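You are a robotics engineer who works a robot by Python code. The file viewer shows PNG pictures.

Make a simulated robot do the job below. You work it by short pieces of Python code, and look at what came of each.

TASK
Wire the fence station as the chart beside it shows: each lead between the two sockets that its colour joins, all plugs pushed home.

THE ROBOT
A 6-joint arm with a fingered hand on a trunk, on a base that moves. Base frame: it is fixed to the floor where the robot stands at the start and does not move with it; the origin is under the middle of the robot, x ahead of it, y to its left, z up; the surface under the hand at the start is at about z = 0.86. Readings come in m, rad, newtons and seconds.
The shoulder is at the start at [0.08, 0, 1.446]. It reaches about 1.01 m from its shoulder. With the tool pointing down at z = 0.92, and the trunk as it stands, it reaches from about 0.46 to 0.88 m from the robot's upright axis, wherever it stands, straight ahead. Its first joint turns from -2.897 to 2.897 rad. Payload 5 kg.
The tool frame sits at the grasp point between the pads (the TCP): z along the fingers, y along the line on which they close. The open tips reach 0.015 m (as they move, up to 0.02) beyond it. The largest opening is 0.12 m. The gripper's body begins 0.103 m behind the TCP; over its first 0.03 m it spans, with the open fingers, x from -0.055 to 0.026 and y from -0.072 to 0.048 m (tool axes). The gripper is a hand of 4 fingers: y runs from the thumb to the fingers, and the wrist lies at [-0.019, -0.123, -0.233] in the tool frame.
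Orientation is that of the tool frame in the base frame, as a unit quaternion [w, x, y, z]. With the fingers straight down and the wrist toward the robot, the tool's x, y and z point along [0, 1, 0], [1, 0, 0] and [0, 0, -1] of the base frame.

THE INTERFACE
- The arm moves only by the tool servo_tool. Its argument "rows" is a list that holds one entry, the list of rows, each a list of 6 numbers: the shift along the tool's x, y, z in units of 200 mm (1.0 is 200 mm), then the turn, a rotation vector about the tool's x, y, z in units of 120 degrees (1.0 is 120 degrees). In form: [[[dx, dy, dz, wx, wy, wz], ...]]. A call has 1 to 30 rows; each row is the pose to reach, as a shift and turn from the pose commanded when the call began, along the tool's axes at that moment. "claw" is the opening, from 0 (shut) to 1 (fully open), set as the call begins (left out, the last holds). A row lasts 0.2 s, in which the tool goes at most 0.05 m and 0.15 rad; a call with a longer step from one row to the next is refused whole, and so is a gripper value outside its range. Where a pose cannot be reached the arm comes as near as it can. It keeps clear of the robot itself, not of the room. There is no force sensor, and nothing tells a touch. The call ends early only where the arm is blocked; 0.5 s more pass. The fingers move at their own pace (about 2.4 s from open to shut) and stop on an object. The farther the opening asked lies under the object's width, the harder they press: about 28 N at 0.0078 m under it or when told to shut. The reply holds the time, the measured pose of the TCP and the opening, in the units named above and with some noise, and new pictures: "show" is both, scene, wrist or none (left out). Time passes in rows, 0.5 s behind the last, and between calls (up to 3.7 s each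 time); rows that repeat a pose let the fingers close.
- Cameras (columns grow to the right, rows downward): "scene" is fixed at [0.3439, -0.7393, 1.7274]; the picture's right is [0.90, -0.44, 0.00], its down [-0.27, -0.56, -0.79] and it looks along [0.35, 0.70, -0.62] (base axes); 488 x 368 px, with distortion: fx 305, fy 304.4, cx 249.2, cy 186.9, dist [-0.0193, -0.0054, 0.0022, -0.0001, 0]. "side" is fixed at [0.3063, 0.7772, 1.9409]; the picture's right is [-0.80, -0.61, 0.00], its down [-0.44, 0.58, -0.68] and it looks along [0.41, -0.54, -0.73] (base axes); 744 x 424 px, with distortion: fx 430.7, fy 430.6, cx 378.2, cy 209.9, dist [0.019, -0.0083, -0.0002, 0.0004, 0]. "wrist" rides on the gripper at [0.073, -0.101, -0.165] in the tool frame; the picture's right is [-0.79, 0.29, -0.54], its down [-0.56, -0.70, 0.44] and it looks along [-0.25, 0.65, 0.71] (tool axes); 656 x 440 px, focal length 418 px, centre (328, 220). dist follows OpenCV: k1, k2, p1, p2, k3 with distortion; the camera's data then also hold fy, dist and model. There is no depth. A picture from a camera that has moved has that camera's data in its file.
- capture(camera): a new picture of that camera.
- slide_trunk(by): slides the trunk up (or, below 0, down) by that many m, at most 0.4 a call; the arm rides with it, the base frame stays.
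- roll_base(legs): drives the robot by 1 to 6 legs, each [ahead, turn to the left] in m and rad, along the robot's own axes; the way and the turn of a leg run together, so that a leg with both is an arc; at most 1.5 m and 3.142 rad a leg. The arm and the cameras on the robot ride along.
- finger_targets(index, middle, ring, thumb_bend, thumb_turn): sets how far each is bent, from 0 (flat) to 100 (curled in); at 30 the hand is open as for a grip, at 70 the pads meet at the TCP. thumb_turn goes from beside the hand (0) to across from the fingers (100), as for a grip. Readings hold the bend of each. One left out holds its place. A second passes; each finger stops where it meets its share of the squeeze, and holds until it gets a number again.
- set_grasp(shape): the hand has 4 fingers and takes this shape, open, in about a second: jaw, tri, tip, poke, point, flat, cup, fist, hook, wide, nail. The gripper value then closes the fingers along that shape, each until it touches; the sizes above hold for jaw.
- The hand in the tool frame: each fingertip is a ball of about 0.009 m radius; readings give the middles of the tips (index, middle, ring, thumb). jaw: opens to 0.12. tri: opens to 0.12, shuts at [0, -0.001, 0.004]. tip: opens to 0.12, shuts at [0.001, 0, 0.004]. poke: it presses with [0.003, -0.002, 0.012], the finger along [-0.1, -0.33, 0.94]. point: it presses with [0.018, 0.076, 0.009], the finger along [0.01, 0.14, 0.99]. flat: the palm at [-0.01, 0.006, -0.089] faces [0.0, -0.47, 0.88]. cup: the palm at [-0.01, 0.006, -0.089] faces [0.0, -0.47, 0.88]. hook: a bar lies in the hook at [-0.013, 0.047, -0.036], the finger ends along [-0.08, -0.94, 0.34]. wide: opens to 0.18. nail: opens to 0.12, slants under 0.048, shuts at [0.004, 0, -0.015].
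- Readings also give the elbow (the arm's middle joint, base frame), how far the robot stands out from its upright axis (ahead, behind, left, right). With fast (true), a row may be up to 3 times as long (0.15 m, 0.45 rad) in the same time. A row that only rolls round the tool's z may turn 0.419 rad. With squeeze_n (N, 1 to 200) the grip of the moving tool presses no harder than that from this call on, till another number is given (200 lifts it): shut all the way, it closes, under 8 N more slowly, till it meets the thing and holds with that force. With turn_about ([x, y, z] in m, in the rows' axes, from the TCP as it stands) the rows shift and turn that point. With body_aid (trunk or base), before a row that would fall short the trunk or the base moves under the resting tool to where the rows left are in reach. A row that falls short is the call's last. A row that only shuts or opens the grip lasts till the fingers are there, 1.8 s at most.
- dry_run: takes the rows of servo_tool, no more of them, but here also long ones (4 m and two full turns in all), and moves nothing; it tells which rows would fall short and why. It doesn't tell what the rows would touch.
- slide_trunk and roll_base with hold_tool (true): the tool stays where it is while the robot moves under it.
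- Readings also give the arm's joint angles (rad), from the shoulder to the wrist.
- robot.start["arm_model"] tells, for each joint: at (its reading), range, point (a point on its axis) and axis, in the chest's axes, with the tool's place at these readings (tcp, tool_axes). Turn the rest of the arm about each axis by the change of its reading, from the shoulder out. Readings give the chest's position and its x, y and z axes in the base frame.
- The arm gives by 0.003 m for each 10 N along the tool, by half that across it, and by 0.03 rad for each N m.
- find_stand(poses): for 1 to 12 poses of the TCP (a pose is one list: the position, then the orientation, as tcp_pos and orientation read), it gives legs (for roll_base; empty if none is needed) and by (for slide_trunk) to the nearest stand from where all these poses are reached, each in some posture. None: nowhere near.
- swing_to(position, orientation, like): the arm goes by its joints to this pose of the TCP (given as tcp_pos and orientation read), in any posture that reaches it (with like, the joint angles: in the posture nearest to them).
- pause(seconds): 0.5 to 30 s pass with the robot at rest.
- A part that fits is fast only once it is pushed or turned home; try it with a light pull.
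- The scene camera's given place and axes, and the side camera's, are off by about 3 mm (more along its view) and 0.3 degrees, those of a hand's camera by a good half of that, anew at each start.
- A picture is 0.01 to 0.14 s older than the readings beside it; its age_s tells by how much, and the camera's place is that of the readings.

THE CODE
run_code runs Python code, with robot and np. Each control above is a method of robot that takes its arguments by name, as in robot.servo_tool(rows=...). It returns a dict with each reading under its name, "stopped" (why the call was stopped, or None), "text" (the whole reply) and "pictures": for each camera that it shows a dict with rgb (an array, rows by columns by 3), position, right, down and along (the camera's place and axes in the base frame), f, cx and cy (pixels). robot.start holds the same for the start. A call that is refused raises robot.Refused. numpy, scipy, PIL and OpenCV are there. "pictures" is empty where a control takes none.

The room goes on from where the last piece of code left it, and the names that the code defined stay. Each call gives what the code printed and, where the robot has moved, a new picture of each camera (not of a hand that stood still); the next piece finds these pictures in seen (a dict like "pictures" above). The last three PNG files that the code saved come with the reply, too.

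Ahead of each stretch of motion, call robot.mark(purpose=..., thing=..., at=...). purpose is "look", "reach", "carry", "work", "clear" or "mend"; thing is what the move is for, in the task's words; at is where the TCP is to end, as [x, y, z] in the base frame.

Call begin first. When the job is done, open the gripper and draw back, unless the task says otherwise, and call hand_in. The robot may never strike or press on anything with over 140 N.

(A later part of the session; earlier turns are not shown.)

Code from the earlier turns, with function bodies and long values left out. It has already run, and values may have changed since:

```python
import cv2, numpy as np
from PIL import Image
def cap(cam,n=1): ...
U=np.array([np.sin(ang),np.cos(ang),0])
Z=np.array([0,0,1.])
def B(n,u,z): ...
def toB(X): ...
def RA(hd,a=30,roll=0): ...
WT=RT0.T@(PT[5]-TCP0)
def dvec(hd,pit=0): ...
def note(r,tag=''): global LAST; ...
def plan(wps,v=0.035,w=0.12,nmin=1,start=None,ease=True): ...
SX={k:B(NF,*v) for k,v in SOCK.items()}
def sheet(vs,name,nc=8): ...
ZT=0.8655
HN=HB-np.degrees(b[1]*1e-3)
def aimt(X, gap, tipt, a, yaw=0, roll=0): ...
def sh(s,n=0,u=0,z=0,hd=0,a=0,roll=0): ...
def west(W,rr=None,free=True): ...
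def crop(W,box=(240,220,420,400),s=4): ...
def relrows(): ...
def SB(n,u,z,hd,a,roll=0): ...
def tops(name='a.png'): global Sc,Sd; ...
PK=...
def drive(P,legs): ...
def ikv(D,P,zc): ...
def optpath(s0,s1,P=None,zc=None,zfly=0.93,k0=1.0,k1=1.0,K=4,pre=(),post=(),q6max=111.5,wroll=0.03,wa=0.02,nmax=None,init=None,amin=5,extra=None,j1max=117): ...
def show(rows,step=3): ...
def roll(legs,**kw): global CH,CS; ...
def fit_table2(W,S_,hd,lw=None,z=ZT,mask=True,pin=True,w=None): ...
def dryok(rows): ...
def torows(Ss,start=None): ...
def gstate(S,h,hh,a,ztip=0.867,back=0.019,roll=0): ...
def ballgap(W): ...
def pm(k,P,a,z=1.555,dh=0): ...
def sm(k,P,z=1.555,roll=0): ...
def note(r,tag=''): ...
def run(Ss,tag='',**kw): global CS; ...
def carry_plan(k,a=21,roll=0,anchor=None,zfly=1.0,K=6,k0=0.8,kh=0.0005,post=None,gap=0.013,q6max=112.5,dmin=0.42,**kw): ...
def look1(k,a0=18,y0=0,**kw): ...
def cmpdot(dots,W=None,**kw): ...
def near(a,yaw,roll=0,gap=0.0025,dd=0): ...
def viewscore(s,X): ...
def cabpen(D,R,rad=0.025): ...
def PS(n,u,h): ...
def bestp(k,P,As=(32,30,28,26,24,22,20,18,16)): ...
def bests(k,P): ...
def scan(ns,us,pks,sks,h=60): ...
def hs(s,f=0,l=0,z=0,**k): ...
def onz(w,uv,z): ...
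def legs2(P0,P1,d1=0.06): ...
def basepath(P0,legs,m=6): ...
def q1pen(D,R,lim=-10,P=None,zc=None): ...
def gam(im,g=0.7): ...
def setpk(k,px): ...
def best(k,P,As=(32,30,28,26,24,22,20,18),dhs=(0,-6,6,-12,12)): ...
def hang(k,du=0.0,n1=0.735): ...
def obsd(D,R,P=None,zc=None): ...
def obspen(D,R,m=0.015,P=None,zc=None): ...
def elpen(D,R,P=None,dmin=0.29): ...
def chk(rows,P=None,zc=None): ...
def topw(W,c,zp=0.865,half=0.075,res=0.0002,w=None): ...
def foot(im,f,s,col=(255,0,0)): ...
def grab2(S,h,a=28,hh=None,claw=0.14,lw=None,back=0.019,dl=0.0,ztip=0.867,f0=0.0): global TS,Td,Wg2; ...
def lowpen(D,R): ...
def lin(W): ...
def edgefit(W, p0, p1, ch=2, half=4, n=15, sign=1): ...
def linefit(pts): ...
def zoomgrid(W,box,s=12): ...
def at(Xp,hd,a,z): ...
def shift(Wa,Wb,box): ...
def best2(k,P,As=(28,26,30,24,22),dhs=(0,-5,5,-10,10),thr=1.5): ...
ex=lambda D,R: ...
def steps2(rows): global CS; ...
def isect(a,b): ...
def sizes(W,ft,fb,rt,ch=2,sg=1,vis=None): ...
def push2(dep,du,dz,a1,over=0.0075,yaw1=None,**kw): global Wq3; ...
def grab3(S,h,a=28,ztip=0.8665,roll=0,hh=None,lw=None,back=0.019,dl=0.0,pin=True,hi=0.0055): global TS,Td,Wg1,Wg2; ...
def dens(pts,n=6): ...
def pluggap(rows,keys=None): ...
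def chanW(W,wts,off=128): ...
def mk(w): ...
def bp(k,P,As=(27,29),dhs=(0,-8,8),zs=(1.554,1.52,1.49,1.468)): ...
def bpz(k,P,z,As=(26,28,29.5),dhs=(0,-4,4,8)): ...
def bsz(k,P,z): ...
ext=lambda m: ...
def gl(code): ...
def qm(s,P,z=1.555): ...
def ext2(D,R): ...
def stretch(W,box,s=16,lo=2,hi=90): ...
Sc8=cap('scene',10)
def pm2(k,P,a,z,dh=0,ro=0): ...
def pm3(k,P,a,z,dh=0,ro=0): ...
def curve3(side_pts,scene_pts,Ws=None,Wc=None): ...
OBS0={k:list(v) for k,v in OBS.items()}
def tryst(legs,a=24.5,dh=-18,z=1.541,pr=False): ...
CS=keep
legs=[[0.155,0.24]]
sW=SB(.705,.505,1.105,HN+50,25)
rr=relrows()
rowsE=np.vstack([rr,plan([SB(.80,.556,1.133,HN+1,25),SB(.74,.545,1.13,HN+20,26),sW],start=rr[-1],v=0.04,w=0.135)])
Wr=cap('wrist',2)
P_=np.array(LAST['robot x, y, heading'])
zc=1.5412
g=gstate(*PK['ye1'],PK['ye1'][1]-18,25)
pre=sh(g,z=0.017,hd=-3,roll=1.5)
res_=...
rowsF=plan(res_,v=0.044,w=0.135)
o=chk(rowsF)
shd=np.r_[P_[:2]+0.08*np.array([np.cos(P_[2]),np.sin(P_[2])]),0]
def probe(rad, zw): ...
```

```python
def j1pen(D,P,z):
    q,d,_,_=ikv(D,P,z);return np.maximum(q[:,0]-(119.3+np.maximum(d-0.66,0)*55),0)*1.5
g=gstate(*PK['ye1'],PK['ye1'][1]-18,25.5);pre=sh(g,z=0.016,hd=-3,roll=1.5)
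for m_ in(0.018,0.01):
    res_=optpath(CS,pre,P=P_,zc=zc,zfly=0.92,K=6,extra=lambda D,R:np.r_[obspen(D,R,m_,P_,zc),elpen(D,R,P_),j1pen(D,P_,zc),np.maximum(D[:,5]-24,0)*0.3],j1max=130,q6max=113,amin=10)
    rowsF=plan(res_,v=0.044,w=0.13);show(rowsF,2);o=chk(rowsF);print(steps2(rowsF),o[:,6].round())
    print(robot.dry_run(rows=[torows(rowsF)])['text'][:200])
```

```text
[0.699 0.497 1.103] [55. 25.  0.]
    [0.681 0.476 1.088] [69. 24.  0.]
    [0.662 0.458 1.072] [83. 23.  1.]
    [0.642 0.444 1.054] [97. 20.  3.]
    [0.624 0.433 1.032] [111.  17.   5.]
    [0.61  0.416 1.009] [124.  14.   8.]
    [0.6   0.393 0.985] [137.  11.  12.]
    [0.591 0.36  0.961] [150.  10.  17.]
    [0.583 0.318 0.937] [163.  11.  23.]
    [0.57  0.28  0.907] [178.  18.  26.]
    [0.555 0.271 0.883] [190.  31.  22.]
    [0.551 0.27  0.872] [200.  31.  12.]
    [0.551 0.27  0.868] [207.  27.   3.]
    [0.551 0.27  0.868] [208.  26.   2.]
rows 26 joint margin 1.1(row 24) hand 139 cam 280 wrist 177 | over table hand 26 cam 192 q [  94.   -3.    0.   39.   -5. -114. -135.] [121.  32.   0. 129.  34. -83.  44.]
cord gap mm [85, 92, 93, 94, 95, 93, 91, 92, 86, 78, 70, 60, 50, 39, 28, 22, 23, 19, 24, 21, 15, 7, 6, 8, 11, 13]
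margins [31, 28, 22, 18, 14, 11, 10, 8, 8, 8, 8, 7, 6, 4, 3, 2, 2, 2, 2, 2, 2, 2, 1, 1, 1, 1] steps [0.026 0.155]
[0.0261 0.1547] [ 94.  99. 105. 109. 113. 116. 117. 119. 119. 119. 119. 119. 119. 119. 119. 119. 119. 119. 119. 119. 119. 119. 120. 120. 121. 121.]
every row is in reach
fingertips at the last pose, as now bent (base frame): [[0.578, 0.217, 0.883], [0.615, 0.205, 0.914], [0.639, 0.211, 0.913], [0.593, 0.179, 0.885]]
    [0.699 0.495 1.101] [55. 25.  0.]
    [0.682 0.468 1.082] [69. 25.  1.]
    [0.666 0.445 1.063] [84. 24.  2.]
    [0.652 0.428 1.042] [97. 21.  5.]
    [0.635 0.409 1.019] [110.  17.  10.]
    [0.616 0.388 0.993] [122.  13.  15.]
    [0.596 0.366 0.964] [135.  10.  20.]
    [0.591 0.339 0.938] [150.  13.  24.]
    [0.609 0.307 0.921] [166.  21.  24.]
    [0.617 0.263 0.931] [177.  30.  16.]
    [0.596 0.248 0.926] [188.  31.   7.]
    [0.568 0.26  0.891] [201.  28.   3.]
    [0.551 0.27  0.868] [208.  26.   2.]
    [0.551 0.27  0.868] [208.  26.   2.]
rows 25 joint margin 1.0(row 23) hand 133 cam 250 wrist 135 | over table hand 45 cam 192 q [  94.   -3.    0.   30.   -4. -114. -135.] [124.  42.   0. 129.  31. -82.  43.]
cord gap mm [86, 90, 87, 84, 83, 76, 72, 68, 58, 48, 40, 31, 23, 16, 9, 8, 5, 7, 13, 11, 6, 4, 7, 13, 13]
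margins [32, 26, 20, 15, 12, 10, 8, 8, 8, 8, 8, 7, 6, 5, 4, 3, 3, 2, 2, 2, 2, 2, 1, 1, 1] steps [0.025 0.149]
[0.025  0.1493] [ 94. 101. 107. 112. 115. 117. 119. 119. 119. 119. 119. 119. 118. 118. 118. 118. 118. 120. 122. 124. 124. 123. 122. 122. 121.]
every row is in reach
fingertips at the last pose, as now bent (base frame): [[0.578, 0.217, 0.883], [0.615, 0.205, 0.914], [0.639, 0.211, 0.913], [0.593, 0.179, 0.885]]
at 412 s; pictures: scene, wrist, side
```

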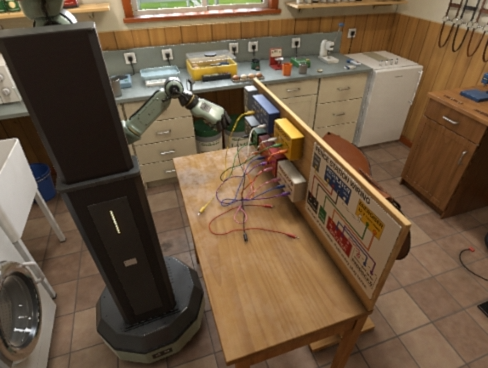

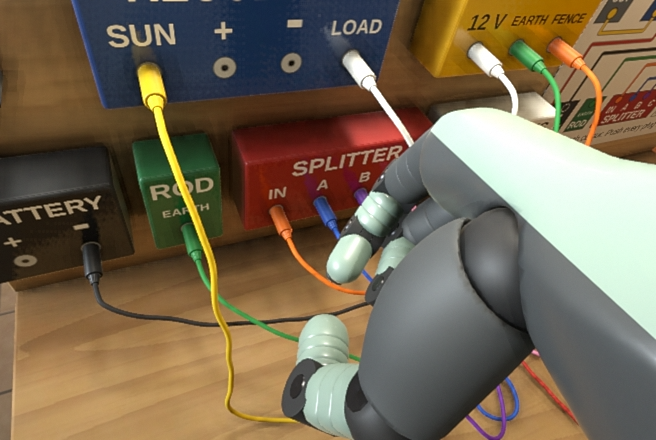

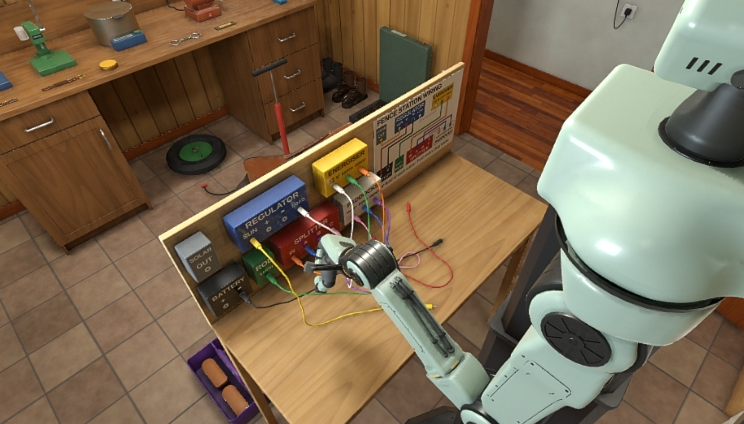

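```python
resY=optpath(CS,pre,P=P_,zc=zc,zfly=0.92,K=6,extra=lambda D,R:np.r_[obspen(D,R,0.018,P_,zc),elpen(D,R,P_),j1pen(D,P_,zc),np.maximum(D[:,5]-24,0)*0.3],j1max=130,q6max=113,amin=10)
rowsF=plan(resY,v=0.044,w=0.124);o=chk(rowsF);st=steps2(rowsF);print(st)
FP=np.array([(4,21,-14,8),(6,37,-27,9),(-14,22,-36,9),(-36,22,-38,9),(3,-21,-16,8.5),(2,-40,-22,11)])*1e-3
def fing(rows): return [int(round(((s[:3]+FP[:,:3]@RA(*s[3:]).T)[:,2]-FP[:,3]-0.859).min()*1e3)) for s in rows]
print(fing(rowsF))
assert st[1]<0.15 and o[:,0].min()>0.8 and 'every row is in reach' in robot.dry_run(rows=[torows(rowsF)])['text']
r=run(rowsF,'fly',claw=0.17)
cap('wrist');Wg=cap('wrist',3);S1,hd1,im=fit_table2(Wg,*PK['ye1'])
tw,f=topw(Wg,(0.56,0.27),half=0.06);foot(tw,f,gstate(S1,hd1,hd1-18,25.5))
sheet([im,tw],'t.png')
```

```text
rows 27 joint margin 1.1(row 25) hand 139 cam 280 wrist 177 | over table hand 26 cam 192 q [  94.   -3.    0.   39.   -5. -114. -135.] [121.  32.   0. 129.  34. -83.  44.]
cord gap mm [85, 91, 93, 93, 95, 93, 91, 91, 88, 81, 74, 65, 56, 45, 34, 24, 21, 23, 18, 26, 19, 13, 7, 6, 8, 11, 13]
margins [31, 28, 23, 18, 15, 12, 10, 9, 8, 8, 8, 8, 6, 5, 3, 2, 2, 2, 2, 2, 2, 2, 2, 1, 1, 1, 1] steps [0.025 0.149]
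[0.025 0.149]
[250, 243, 236, 229, 221, 212, 203, 193, 182, 170, 158, 146, 134, 121, 109, 96, 84, 71, 56, 41, 28, 18, 14, 13, 14, 14, 15]
fly t 417.9 stop None tcpB [0.553  0.269  0.8685] open 0.0215 q [ 121.   32.    0.   39.    4. -114. -136.] chest [0.216  0.3939 1.5411]
   errB mm [ 1.7 -0.9  0.6] deg [ 0.12 -0.32  0.2 ] tips [[3.8, 19.8, -15.0], [3.1, -22.0, -17.5]]
[(744, [-1.0, -2.0, 218.3]), (742, [-1.0, -2.0, 218.2])]
plug [0.5417 0.2533 0.8655] hd rel 225.8
at 418 s; pictures: scene, wrist, side, t.png
```

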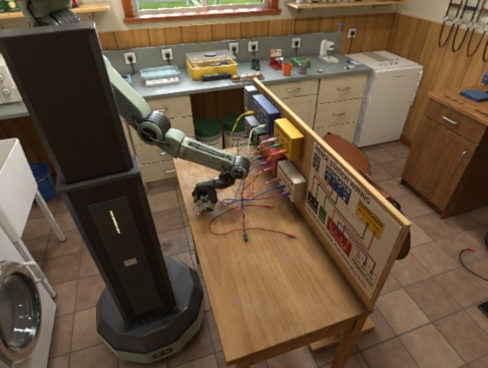

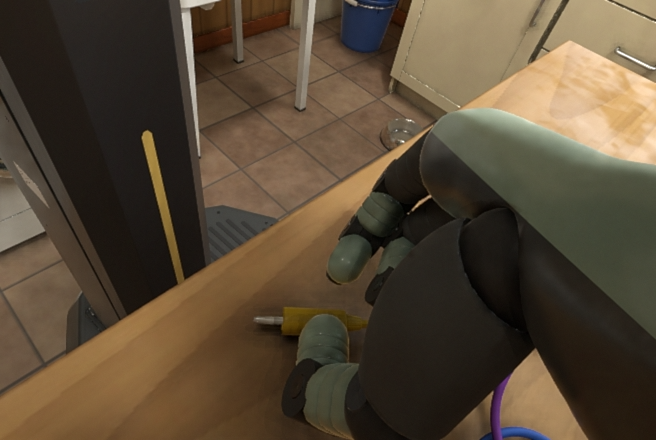

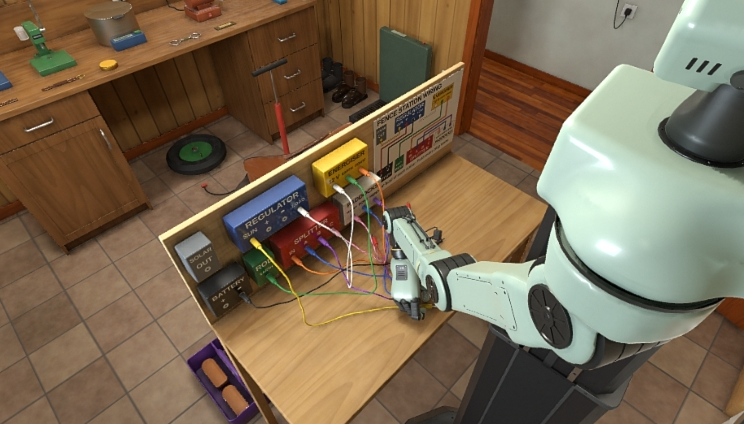

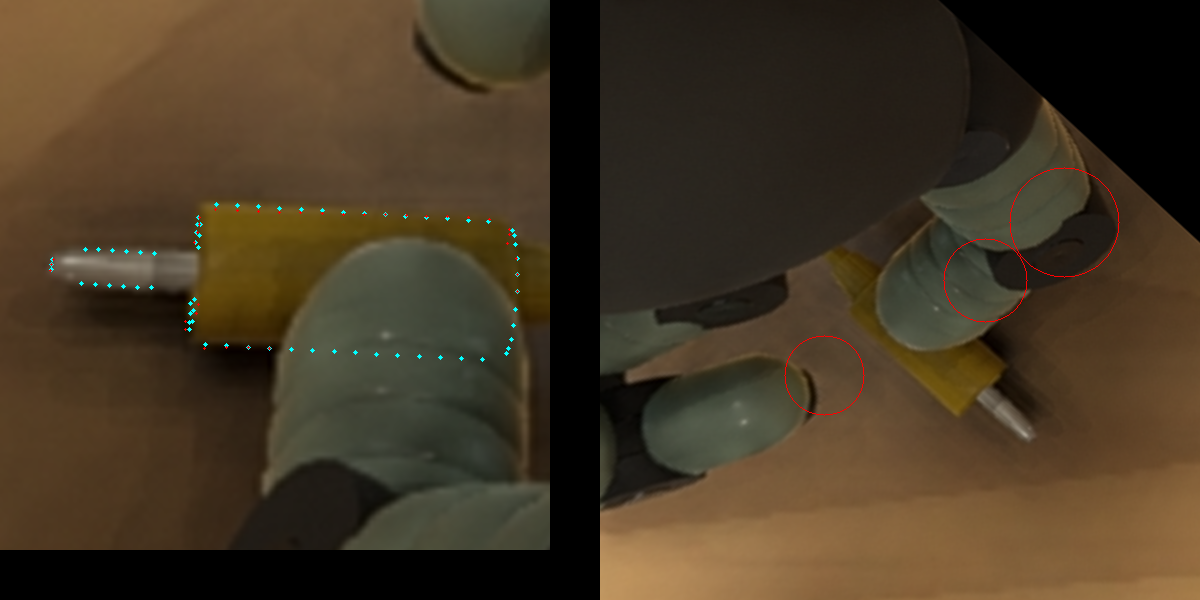

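```python
PK['ye1']=(S1,hd1)
for hh in(211,213,215):
    g=gstate(S1,hd1,HN+hh,25.5);q,d,_,_=ikv(np.array([g,sh(g,z=0.012)]),P_,zc);print(hh,q[0,0].round(1),(115+q[:,2]).round(1),((.749-d[0])*1e3).round(1),obsd(g[None],RA(*g[3:])[None],P_,zc).round(3))
grab3(S1,hd1,a=25.5,hh=HN+213,ztip=0.8666,back=0.019)
```

```text
211 120.8 [8.2 3.1] 3.1 [0.008]
213 120.3 [7.6 2.8] 4.0 [0.003]
215 119.7 [7.  2.4] 5.0 [-0.002]
rows 4 joint margin 2.1(row 0) hand 191 cam 276 wrist 168 | over table hand 30 cam 173 q [ 120.   33.    0.   27.    1. -113. -140.] [ 121.   37.    0.   37.    3. -107. -136.]
down t 419.0 stop None tcpB [0.5506 0.2661 0.8534] open 0.0216 q [ 120.   36.    0.   28.    1. -108. -140.] chest [0.2154 0.3949 1.5422]
   errB mm [ 0.1 -0.6  1.9] deg [-0.05 -0.31  0.05] tips [[3.4, 18.6, -15.1], [3.9, -21.5, -16.5]]
close5 t 419.7 stop None tcpB [0.5523 0.2662 0.8544] open 0.0128 q [ 120.   37.    0.   28.    1. -108. -140.] chest [0.2159 0.3946 1.5422]
   errB mm [ 1.8 -0.5  2.9] deg [-0.05 -0.31  0.05] tips [[4.9, 12.5, -15.0], [3.4, -15.7, -17.8]]
[74.0, 93.0, 95.0, 48.0, 100.0]
[(623, [-0.8, -0.8, 217.9]), (610, [-0.6, -0.6, 218.0])]
plug [0.5411 0.2525 0.8655] hd rel 225.4
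S [20.4946 -5.3311 -2.9512] M [  4.611   -1.4889 -10.4975] [ 25.4122 -12.3251] tcp z 0.8540384143061792 PP z 0.8691338158033491
at 420 s; pictures: scene, wrist, side, g.png
```

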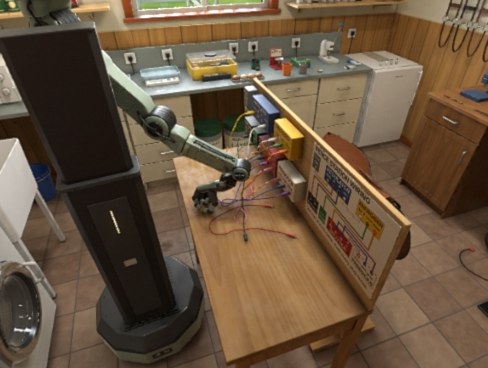

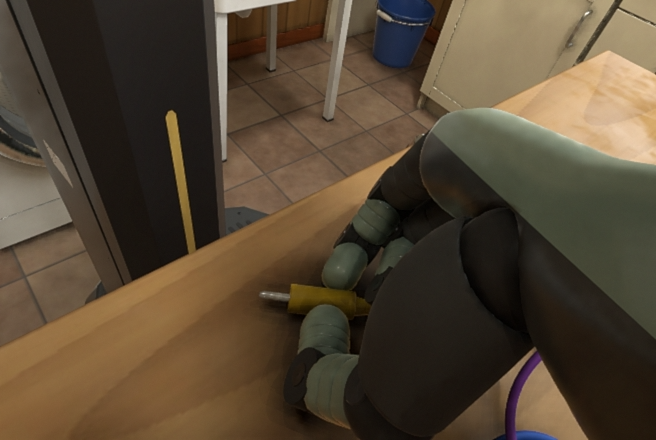

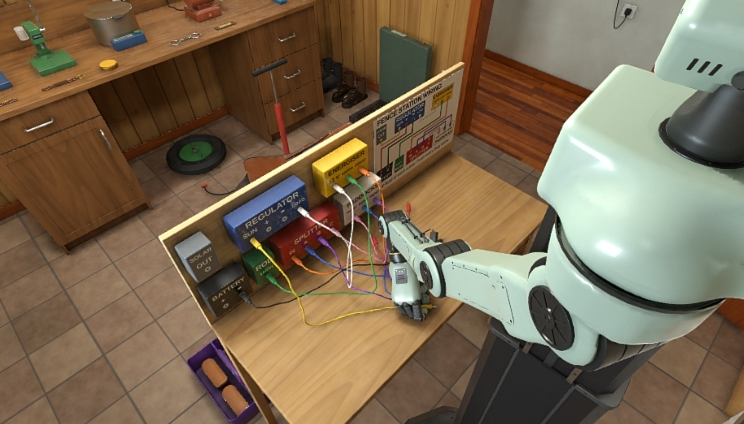

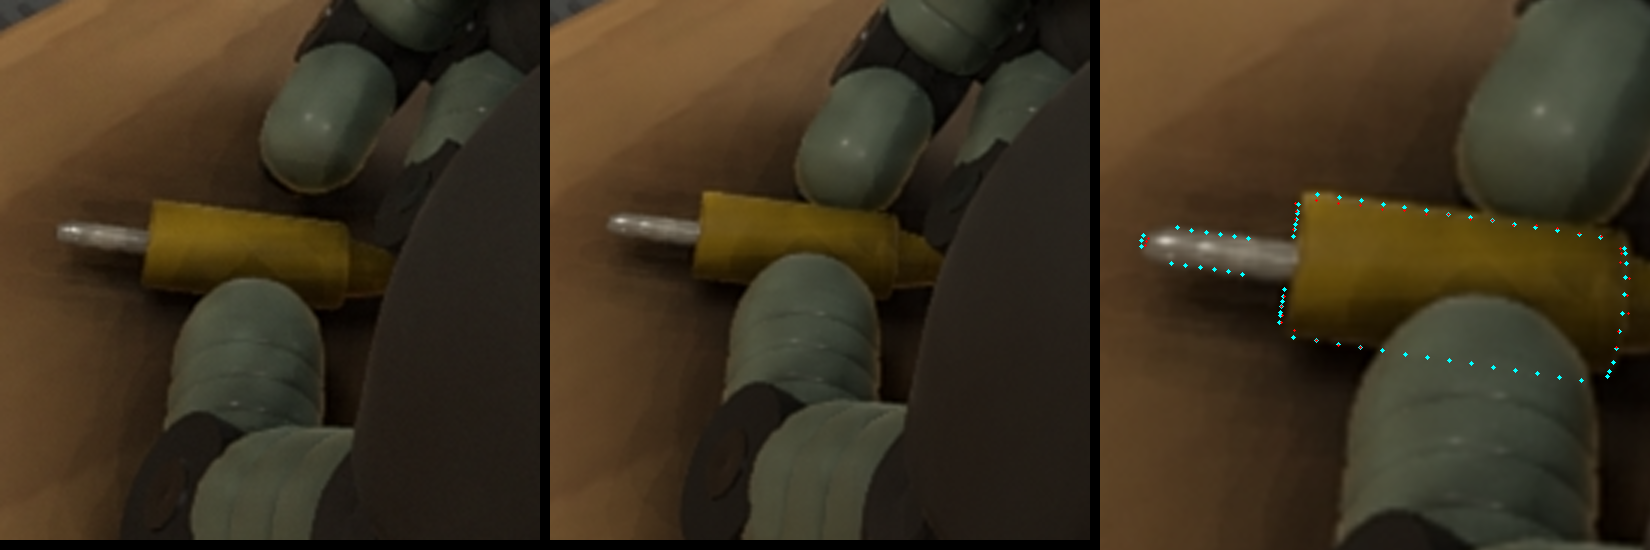

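```python
r=run([sh(CS,z=0.001)],'squeeze',claw=0.0,squeeze_n=25)
cap('wrist');Wg2=cap('wrist',4);w=west(Wg2)
S_,h_,im=fit_table2(Wg2,B(.5411,.2525,ZT),HN+221)
TS=w['Rt'].T@(S_-w['tcp']);Td=w['Rt'].T@dvec(h_);print('S',TS*1e3,np.degrees([np.arctan2(Td[2],Td[0]),np.arcsin(Td[1])]))
sheet([gam(crop(Wg2,(250,250,380,350),5)),im],'g.png')
```

```text
squeeze t 420.4 stop None tcpB [0.5526 0.2674 0.8532] open 0.0079 q [ 120.   36.    0.   28.    1. -108. -140.] chest [0.2167 0.3948 1.5415]
   errB mm [2.1 0.7 0.7] deg [-0.05 -0.31  0.05] tips [[7.4, 11.1, -16.3], [3.8, -13.9, -18.4]]
[(650, [-3.2, 4.6, 205.3]), (628, [-2.7, 3.6, 209.0])]
plug [0.5373 0.2566 0.8655] hd rel 212.8
S [21.2002 -1.3084 -3.4639] [25.366  0.337]
at 421 s; pictures: scene, wrist, side, g.png
```

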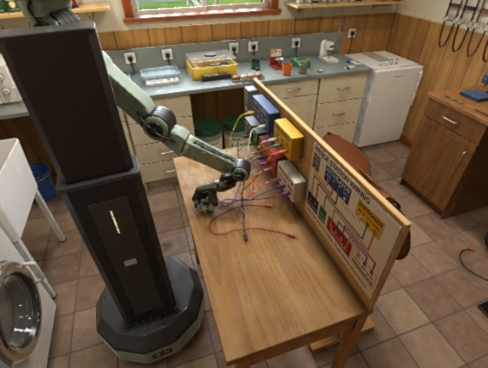

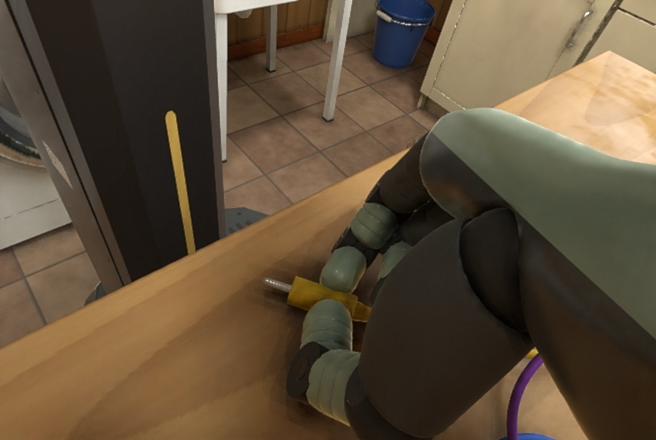

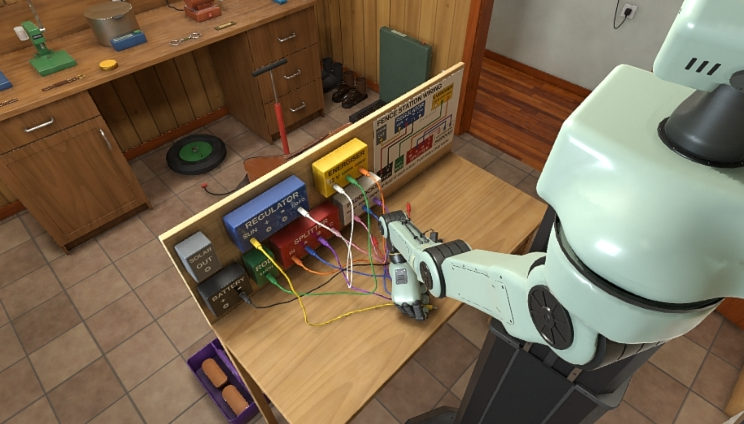

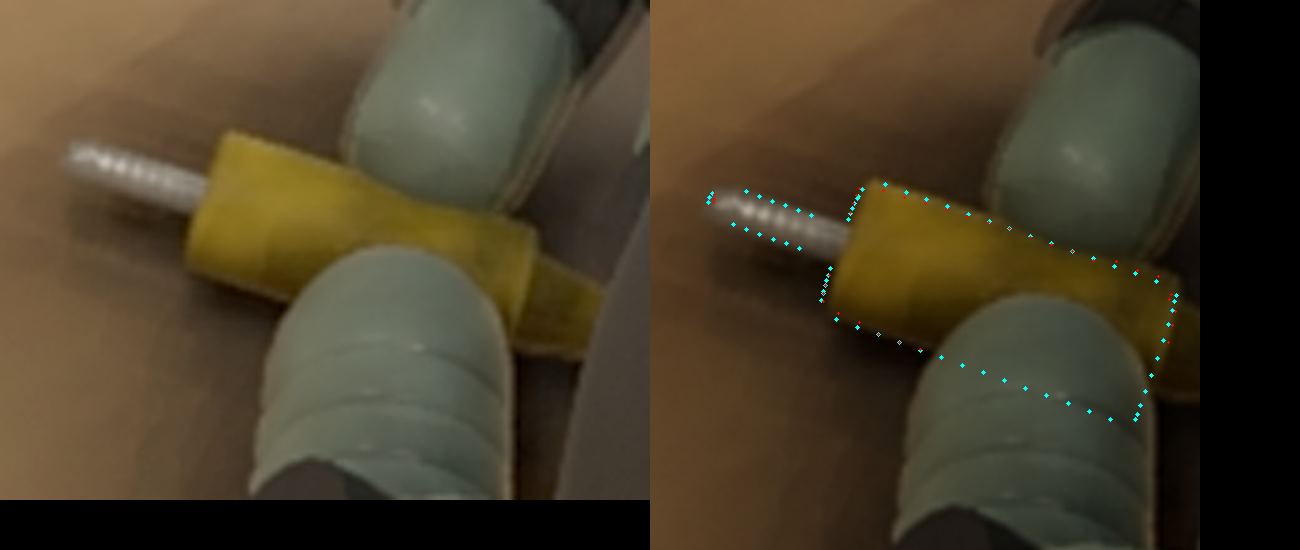

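```python
def flowpen(D,R,h=0.014):
    far=np.minimum(np.linalg.norm(D[:,:3]-D[0,:3],axis=1)/0.02,1)
    zz_=D[:,2:3]+np.einsum('nj,kj->nk',R[:,2,:],np.vstack([FP[:,:3],[[.033,-.002,.002]]]))-np.r_[FP[:,3],0.004]-0.859
    return np.maximum(h+0.01*far-zz_.min(1),0)*400
tgt=aimt(SX['SOLAR'],0.012,np.array([.033,-.003,.001]),22,0,0);via=sh(tgt,n=-0.045,z=0.012,a=3)
lift=[sh(CS,z=0.003),sh(CS,z=0.009),sh(CS,z=0.015,hd=-3,roll=2,a=0.5)]
res_=optpath(lift[-1],via,P=P_,zc=zc,zfly=0.92,K=7,extra=lambda D,R:np.r_[obspen(D,R,0.02,P_,zc),elpen(D,R,P_),j1pen(D,P_,zc),np.maximum(D[:,5]-24,0)*0.3,flowpen(D,R)],j1max=130,q6max=113,amin=12)
rowsC=np.vstack([lift,plan(list(res_)+[tgt],v=0.046,w=0.135,start=lift[-1])]);show(rowsC,2);o=chk(rowsC);print(steps2(rowsC),fing(rowsC),pluggap(rowsC),o[:,6].round())
```

```text
[0.551 0.267 0.856] [213.  26.   0.]
    [0.551 0.267 0.868] [210.  26.   2.]
    [0.555 0.264 0.875] [204.  24.  11.]
    [0.562 0.267 0.889] [193.  21.  22.]
    [0.571 0.283 0.912] [178.  16.  28.]
    [0.582 0.316 0.939] [162.  11.  24.]
    [0.595 0.351 0.961] [148.  10.  19.]
    [0.611 0.387 0.974] [135.  13.  13.]
    [0.627 0.421 0.985] [123.  18.   9.]
    [0.645 0.454 1.   ] [109.  21.   5.]
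    [0.663 0.485 1.018] [94. 23.  2.]
    [0.681 0.516 1.037] [80. 24.  1.]
    [0.701 0.546 1.057] [65. 25.  0.]
    [0.721 0.575 1.075] [50. 25. -0.]
    [0.744 0.604 1.093] [35. 25. -0.]
    [0.768 0.633 1.109] [20. 25. -0.]
    [0.799 0.661 1.123] [ 5. 25. -0.]
    [0.844 0.67  1.118] [ 0. 22.  0.]
    [0.844 0.67  1.118] [ 0. 22.  0.]
rows 35 joint margin -0.1(row 4) hand 33 cam 115 wrist 169 | over table hand 34 cam 177 q [  61.   -4.    0.   29.  -47. -115. -140.] [121.  39.   0. 122.  35. -75. 114.]
cord gap mm [4, 3, 8, 14, 26, 28, 27, 28, 24, 19, 24, 20, 21, 26, 32, 39, 48, 59, 71, 80, 73, 62, 52, 40, 31, 24, 20, 25, 30, 37, 46, 58, 68, 67, 64]
margins [6, 3, 1, 0, 0, 1, 2, 2, 2, 2, 1, 2, 3, 5, 7, 8, 8, 9, 10, 13, 15, 19, 24, 30, 36, 38, 34, 29, 24, 19, 14, 9, 6, 6, 7] steps [0.031 0.135]
[0.0314 0.1349] [3, 9, 14, 15, 18, 22, 27, 36, 48, 63, 77, 90, 101, 109, 116, 122, 129, 137, 145, 155, 164, 174, 184, 194, 204, 213, 223, 232, 240, 248, 256, 264, 270, 269, 265] [71, 70, 69, 69, 67, 66, 64, 63, 65, 68, 73, 65, 59, 57, 57, 63, 72, 84, 98, 98, 84, 71, 59, 51, 47, 47, 49, 54, 62, 73, 85, 99, 113, 119, 120] [120. 120. 121. 121. 121. 121. 120. 119. 119. 119. 119. 120. 120. 119. 119. 119. 119. 118. 117. 114. 112. 108. 103.  97.  91.  85.  79.  74.  70.
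  67.  64.  62.  61.  62.  63.]
at 421 s; pictures: none, as the robot has not moved
```

```python
Sn=cap('side',3);Cn=cap('scene',5)
sheet([zoomgrid(Sn,(240,225,350,335),7),zoomgrid(Cn,(205,100,275,200),8)],'t.png')
```

```text
at 421 s; pictures: t.png
```

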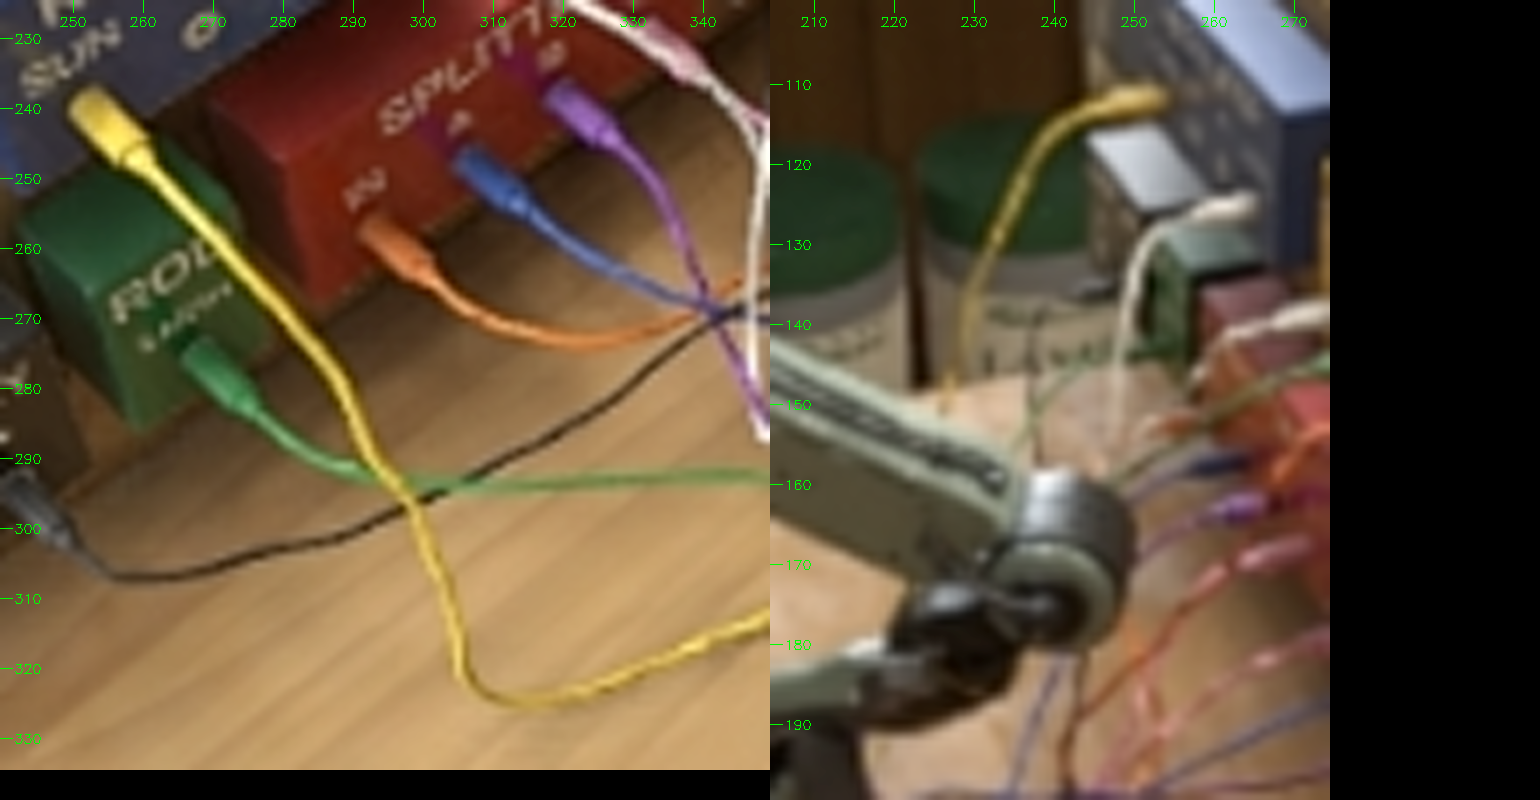

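```python
cy=curve3([(261,249),(270,259),(280,270),(288,279),(293,290),(299,297),(304,312),(307,322),(315,325)],[(246,112.5),(241,115),(237,120),(233,128),(229,138),(227,150),(225,162),(225,172),(224,178)],Ws=Sn,Wc=Sc8)
OBS0['ye']=[B(.87,.553,1.129)]+cy;OBS={k:list(dens(v,3)) for k,v in OBS0.items()}
out_=dvec(HN-26)
lift=[sh(CS,z=0.003),sh(CS,z=0.009)+np.r_[out_*0.003,0,0,0],sh(CS,z=0.015,hd=-1.5,roll=2,a=1)+np.r_[out_*0.008,0,0,0]]
res_=optpath(lift[-1],via,P=P_,zc=zc,zfly=0.92,K=7,extra=lambda D,R:np.r_[obspen(D,R,0.02+0.02*np.clip(((D[:,:3]@U)-0.36)/0.1,0,1),P_,zc),elpen(D,R,P_),j1pen(D,P_,zc),np.maximum(D[:,5]-25,0)*0.3,flowpen(D,R)],j1max=130,q6max=112.7,amin=12)
rowsC=np.vstack([lift,plan(list(res_)+[tgt],v=0.046,w=0.138,start=lift[-1])]);show(rowsC,2);o=chk(rowsC);print(steps2(rowsC),fing(rowsC),pluggap(rowsC),o[:,6].round())
print(robot.dry_run(rows=[torows(rowsC[:20])])['text'][:150],robot.dry_run(rows=[torows(rowsC[1::2])])['text'][:150])
```

```text
[0.845 0.556 1.131] 0.1   [0.816 0.554 1.117] 0.1   [0.792 0.548 1.09 ] 0.1   [0.775 0.543 1.064] 0.2   [0.761 0.544 1.031] 0.1   [0.751 0.538 1.004] 0.1   [0.74  0.54  0.946] 0.1   [0.733 0.542 0.906] 0.1   [0.725 0.525 0.878] 0.1
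    [0.551 0.267 0.856] [213.  26.   0.]
    [0.558 0.263 0.868] [212.  26.   2.]
    [0.567 0.251 0.885] [202.  30.   8.]
    [0.581 0.244 0.907] [188.  32.  14.]
    [0.599 0.263 0.926] [173.  31.  20.]
    [0.62  0.345 0.927] [162.  20.  19.]
    [0.624 0.423 0.931] [149.  15.  13.]
    [0.614 0.44  0.946] [137.  22.   9.]
    [0.631 0.462 0.962] [123.  28.   6.]
    [0.659 0.492 0.986] [108.  30.   3.]
    [0.678 0.523 1.02 ] [92. 29.  2.]
    [0.696 0.551 1.049] [77. 28.  1.]
    [0.717 0.575 1.074] [61. 27.  0.]
    [0.743 0.6   1.092] [45. 26.  0.]
    [0.768 0.625 1.106] [29. 25.  0.]
    [0.786 0.649 1.119] [14. 25.  0.]
    [0.829 0.669 1.121] [ 1. 23.  0.]
    [0.844 0.67  1.118] [ 0. 22.  0.]
rows 34 joint margin 0.8(row 8) hand 33 cam 115 wrist 153 | over table hand 34 cam 177 q [  62.   -3.    0.   29.  -46. -114. -140.] [123.  39.   0. 122.  42. -74. 114.]
cord gap mm [4, 3, 0, 4, 9, 10, 12, 16, 22, 2, 1, 23, 37, 43, 48, 52, 57, 65, 56, 52, 47, 43, 41, 42, 40, 41, 41, 42, 45, 51, 62, 70, 68, 62]
margins [6, 4, 3, 3, 2, 2, 2, 2, 1, 1, 3, 7, 10, 10, 10, 9, 9, 10, 12, 15, 19, 24, 30, 36, 38, 34, 30, 25, 20, 15, 10, 6, 6, 7] steps [0.046 0.142]
[0.0457 0.1416] [3, 9, 14, 20, 30, 38, 47, 55, 64, 69, 67, 68, 73, 82, 90, 99, 108, 118, 132, 149, 166, 182, 196, 209, 221, 231, 239, 246, 253, 260, 266, 271, 269, 265] [71, 68, 64, 64, 65, 69, 72, 74, 70, 58, 30, 26, 48, 60, 68, 75, 80, 87, 99, 89, 81, 77, 74, 73, 72, 73, 75, 78, 85, 94, 103, 112, 116, 117] [120. 120. 120. 121. 122. 122. 123. 123. 123. 121. 118. 114. 113. 115. 117. 118. 118. 117. 115. 112. 108. 103.  97.  91.  85.  79.  75.  71.  67.
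  65.  63.  62.  62.  63.]
every row is in reach
fingertips at the last pose, as now bent (base frame): [[0.74, 0.415, 1.017], [0.729, 0.377, 1.053], [0.725, 0.353, 1.05], [0.71 every row is in reach
fingertips at the last pose, as now bent (base frame): [[0.921, 0.546, 1.133], [0.89, 0.565, 1.173], [0.867, 0.572, 1.173], [0.9
at 421 s; pictures: scene, wrist, side
```

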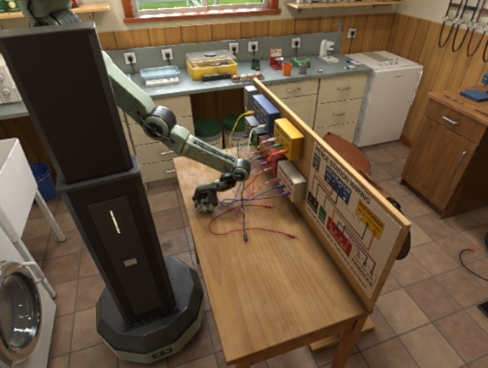

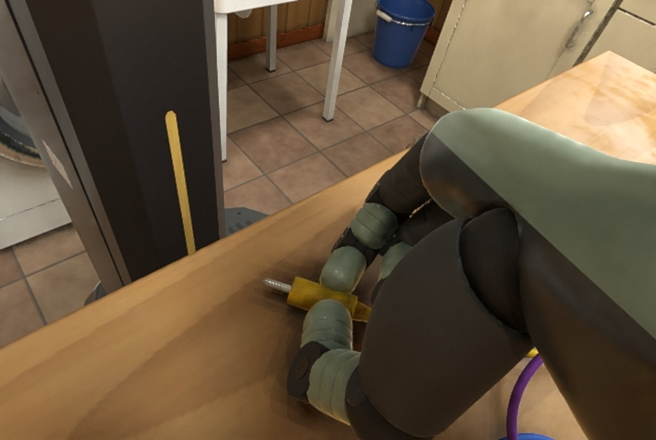

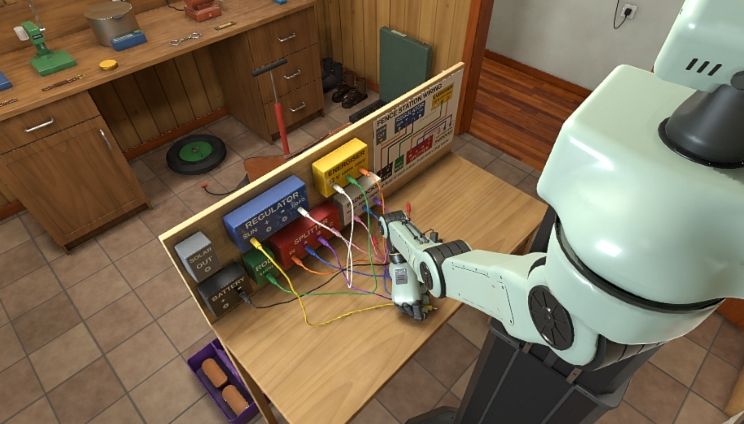

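```python
rev=rowsF[::-1].copy();off_=CS[:3]-(pre[:3]-[0,0,0.016]);off_[2]=0
for i in range(len(rev)): rev[i,:3]+=off_*max(0,1-i/6)*0.5
k_=13;print(toB(rev[k_,:3]).round(3),rev[k_,3:]-[HN,0,0])
lift=[sh(CS,z=0.003),sh(CS,z=0.009,hd=-1.5,roll=0.5)]
tail=plan([SB(.635,.455,1.02,HN+108,19,5),SB(.68,.545,1.065,HN+68,26,1),SB(.745,.62,1.11,HN+28,26,0),via,tgt],start=rev[k_],v=0.046,w=0.14,ease=False)
tail=np.vstack([tail[:-1],[(tail[-2]+3*tail[-1])/4],tail[-1:]])
rowsC=np.vstack([lift,rev[:1],rev[2:k_+1],tail]);show(rowsC,2);o=chk(rowsC);print(steps2(rowsC),fing(rowsC),pluggap(rowsC),o[:,6].round())
print(robot.dry_run(rows=[torows(rowsC[:20])])['text'][:50],robot.dry_run(rows=[torows(rowsC[1::2])])['text'][:50])
```

```text
[0.597 0.386 0.979] [139.5583  10.6534  13.4536]
    [0.551 0.267 0.856] [213.  26.   0.]
    [0.551 0.268 0.868] [208.  26.   2.]
    [0.551 0.269 0.872] [200.  31.  12.]
    [0.555 0.271 0.881] [191.  32.  21.]
    [0.568 0.278 0.904] [180.  20.  26.]
    [0.581 0.311 0.933] [166.  11.  24.]
    [0.589 0.353 0.956] [153.  10.  18.]
    [0.597 0.386 0.979] [140.  11.  13.]
    [0.614 0.417 0.997] [126.  14.  10.]
    [0.631 0.448 1.015] [112.  18.   7.]
    [0.648 0.481 1.033] [97. 21.  4.]
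    [0.665 0.515 1.05 ] [82. 24.  2.]
    [0.685 0.547 1.067] [67. 25.  1.]
    [0.708 0.578 1.085] [51. 26.  1.]
    [0.734 0.607 1.101] [35. 26.  0.]
    [0.762 0.635 1.116] [20. 26.  0.]
    [0.801 0.663 1.124] [ 4. 24.  0.]
    [0.844 0.67  1.118] [ 0. 22.  0.]
    [0.844 0.67  1.118] [ 0. 22.  0.]
rows 35 joint margin 1.3(row 3) hand 33 cam 115 wrist 169 | over table hand 26 cam 177 q [  61.   -5.    0.   29.  -47. -114. -140.] [121.  39.   0. 125.  32. -78. 114.]
cord gap mm [4, 7, 14, 9, 7, 7, 13, 19, 26, 18, 23, 21, 24, 34, 45, 53, 61, 71, 82, 90, 91, 83, 76, 68, 61, 55, 53, 54, 56, 61, 65, 70, 72, 65, 62]
margins [6, 3, 1, 1, 2, 2, 2, 2, 2, 2, 2, 2, 2, 3, 5, 7, 9, 10, 11, 13, 15, 19, 24, 29, 35, 36, 33, 28, 23, 18, 13, 9, 6, 7, 7] steps [0.033 0.139]
[0.0329 0.1389] [3, 9, 15, 14, 13, 14, 18, 28, 41, 56, 71, 84, 96, 109, 121, 131, 141, 150, 160, 169, 179, 188, 196, 205, 214, 223, 232, 240, 249, 256, 263, 269, 272, 267, 265] [71, 70, 69, 68, 68, 67, 65, 63, 63, 66, 69, 67, 62, 65, 71, 75, 83, 93, 106, 120, 119, 108, 99, 91, 86, 83, 83, 84, 87, 92, 98, 105, 113, 115, 117] [120. 121. 121. 121. 120. 119. 119. 119. 120. 120. 119. 119. 119. 119. 119. 119. 118. 117. 116. 114. 112. 108. 103.  98.  92.  85.  79.  74.  70.
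  66.  64.  62.  61.  63.  63.]
every row is in reach
fingertips at the last pose, every row is in reach
fingertips at the last pose,
at 421 s; pictures: scene, wrist, side
```

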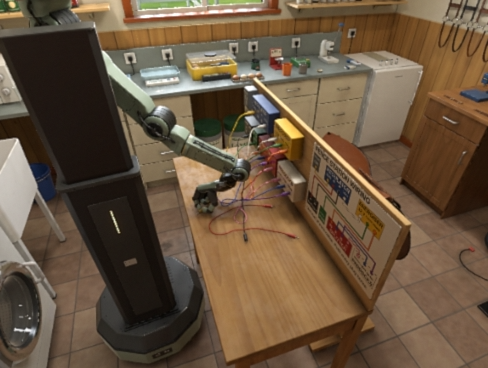

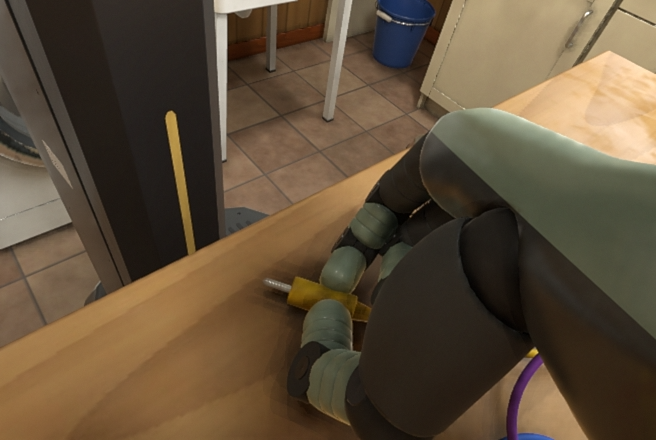

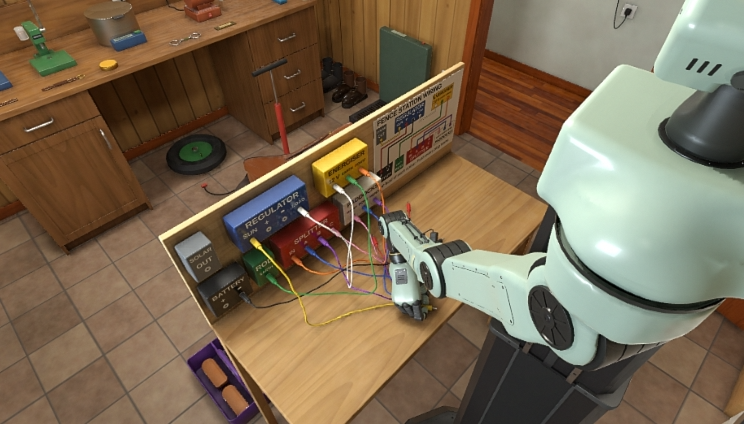

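```python
robot.mark(purpose='carry',thing='yellow lead',at=tgt[:3].tolist())
r=run(rowsC,'carry',claw=0.0,squeeze_n=25)
look1('SOLAR',22,0,dot=0,stip=.5)
```

```text
carry t 424.7 stop None tcpB [0.6227 0.4323 1.0074] open 0.0035 q [ 117.    6.    0.  108.   32. -102.  -34.] chest [0.2165 0.3948 1.5415]
   errB mm [ 0.3 -0.1  1.4] deg [ 0.16 -0.04 -0.22] tips [[5.1, 10.0, -14.2], [4.5, -14.6, -16.8]]
carry t 428.6 stop None tcpB [0.8437 0.6713 1.1185] open 0.0031 q [  63.   39.    0.   71.  -45. -108.  114.] chest [0.2148 0.3937 1.541 ]
   errB mm [-0.6  1.4  0.9] deg [-0.18 -0.2   0.15] tips [[5.9, 9.5, -13.2], [5.2, -13.7, -16.3]]
hand: x [ 4.14  1.06  0.37 17.46  0.22] dot 0.001 tip [35.4 -1.8  0.6] dist 195.8 e 1.48 tipuv [261.  278.4]
ring [234.3 264.3] 38.6
sock in tool [47.7 -0.   6.7] dist 199.9 vs map [ 3.1 -1.6  1.7] act-cmd [-0.6  1.2  1.3]
socket-tip [13.7 -1.8 -1. ]
plug in world: left -0.0 up 4.8
at 429 s; pictures: scene, wrist, side, q.png, t.png
```

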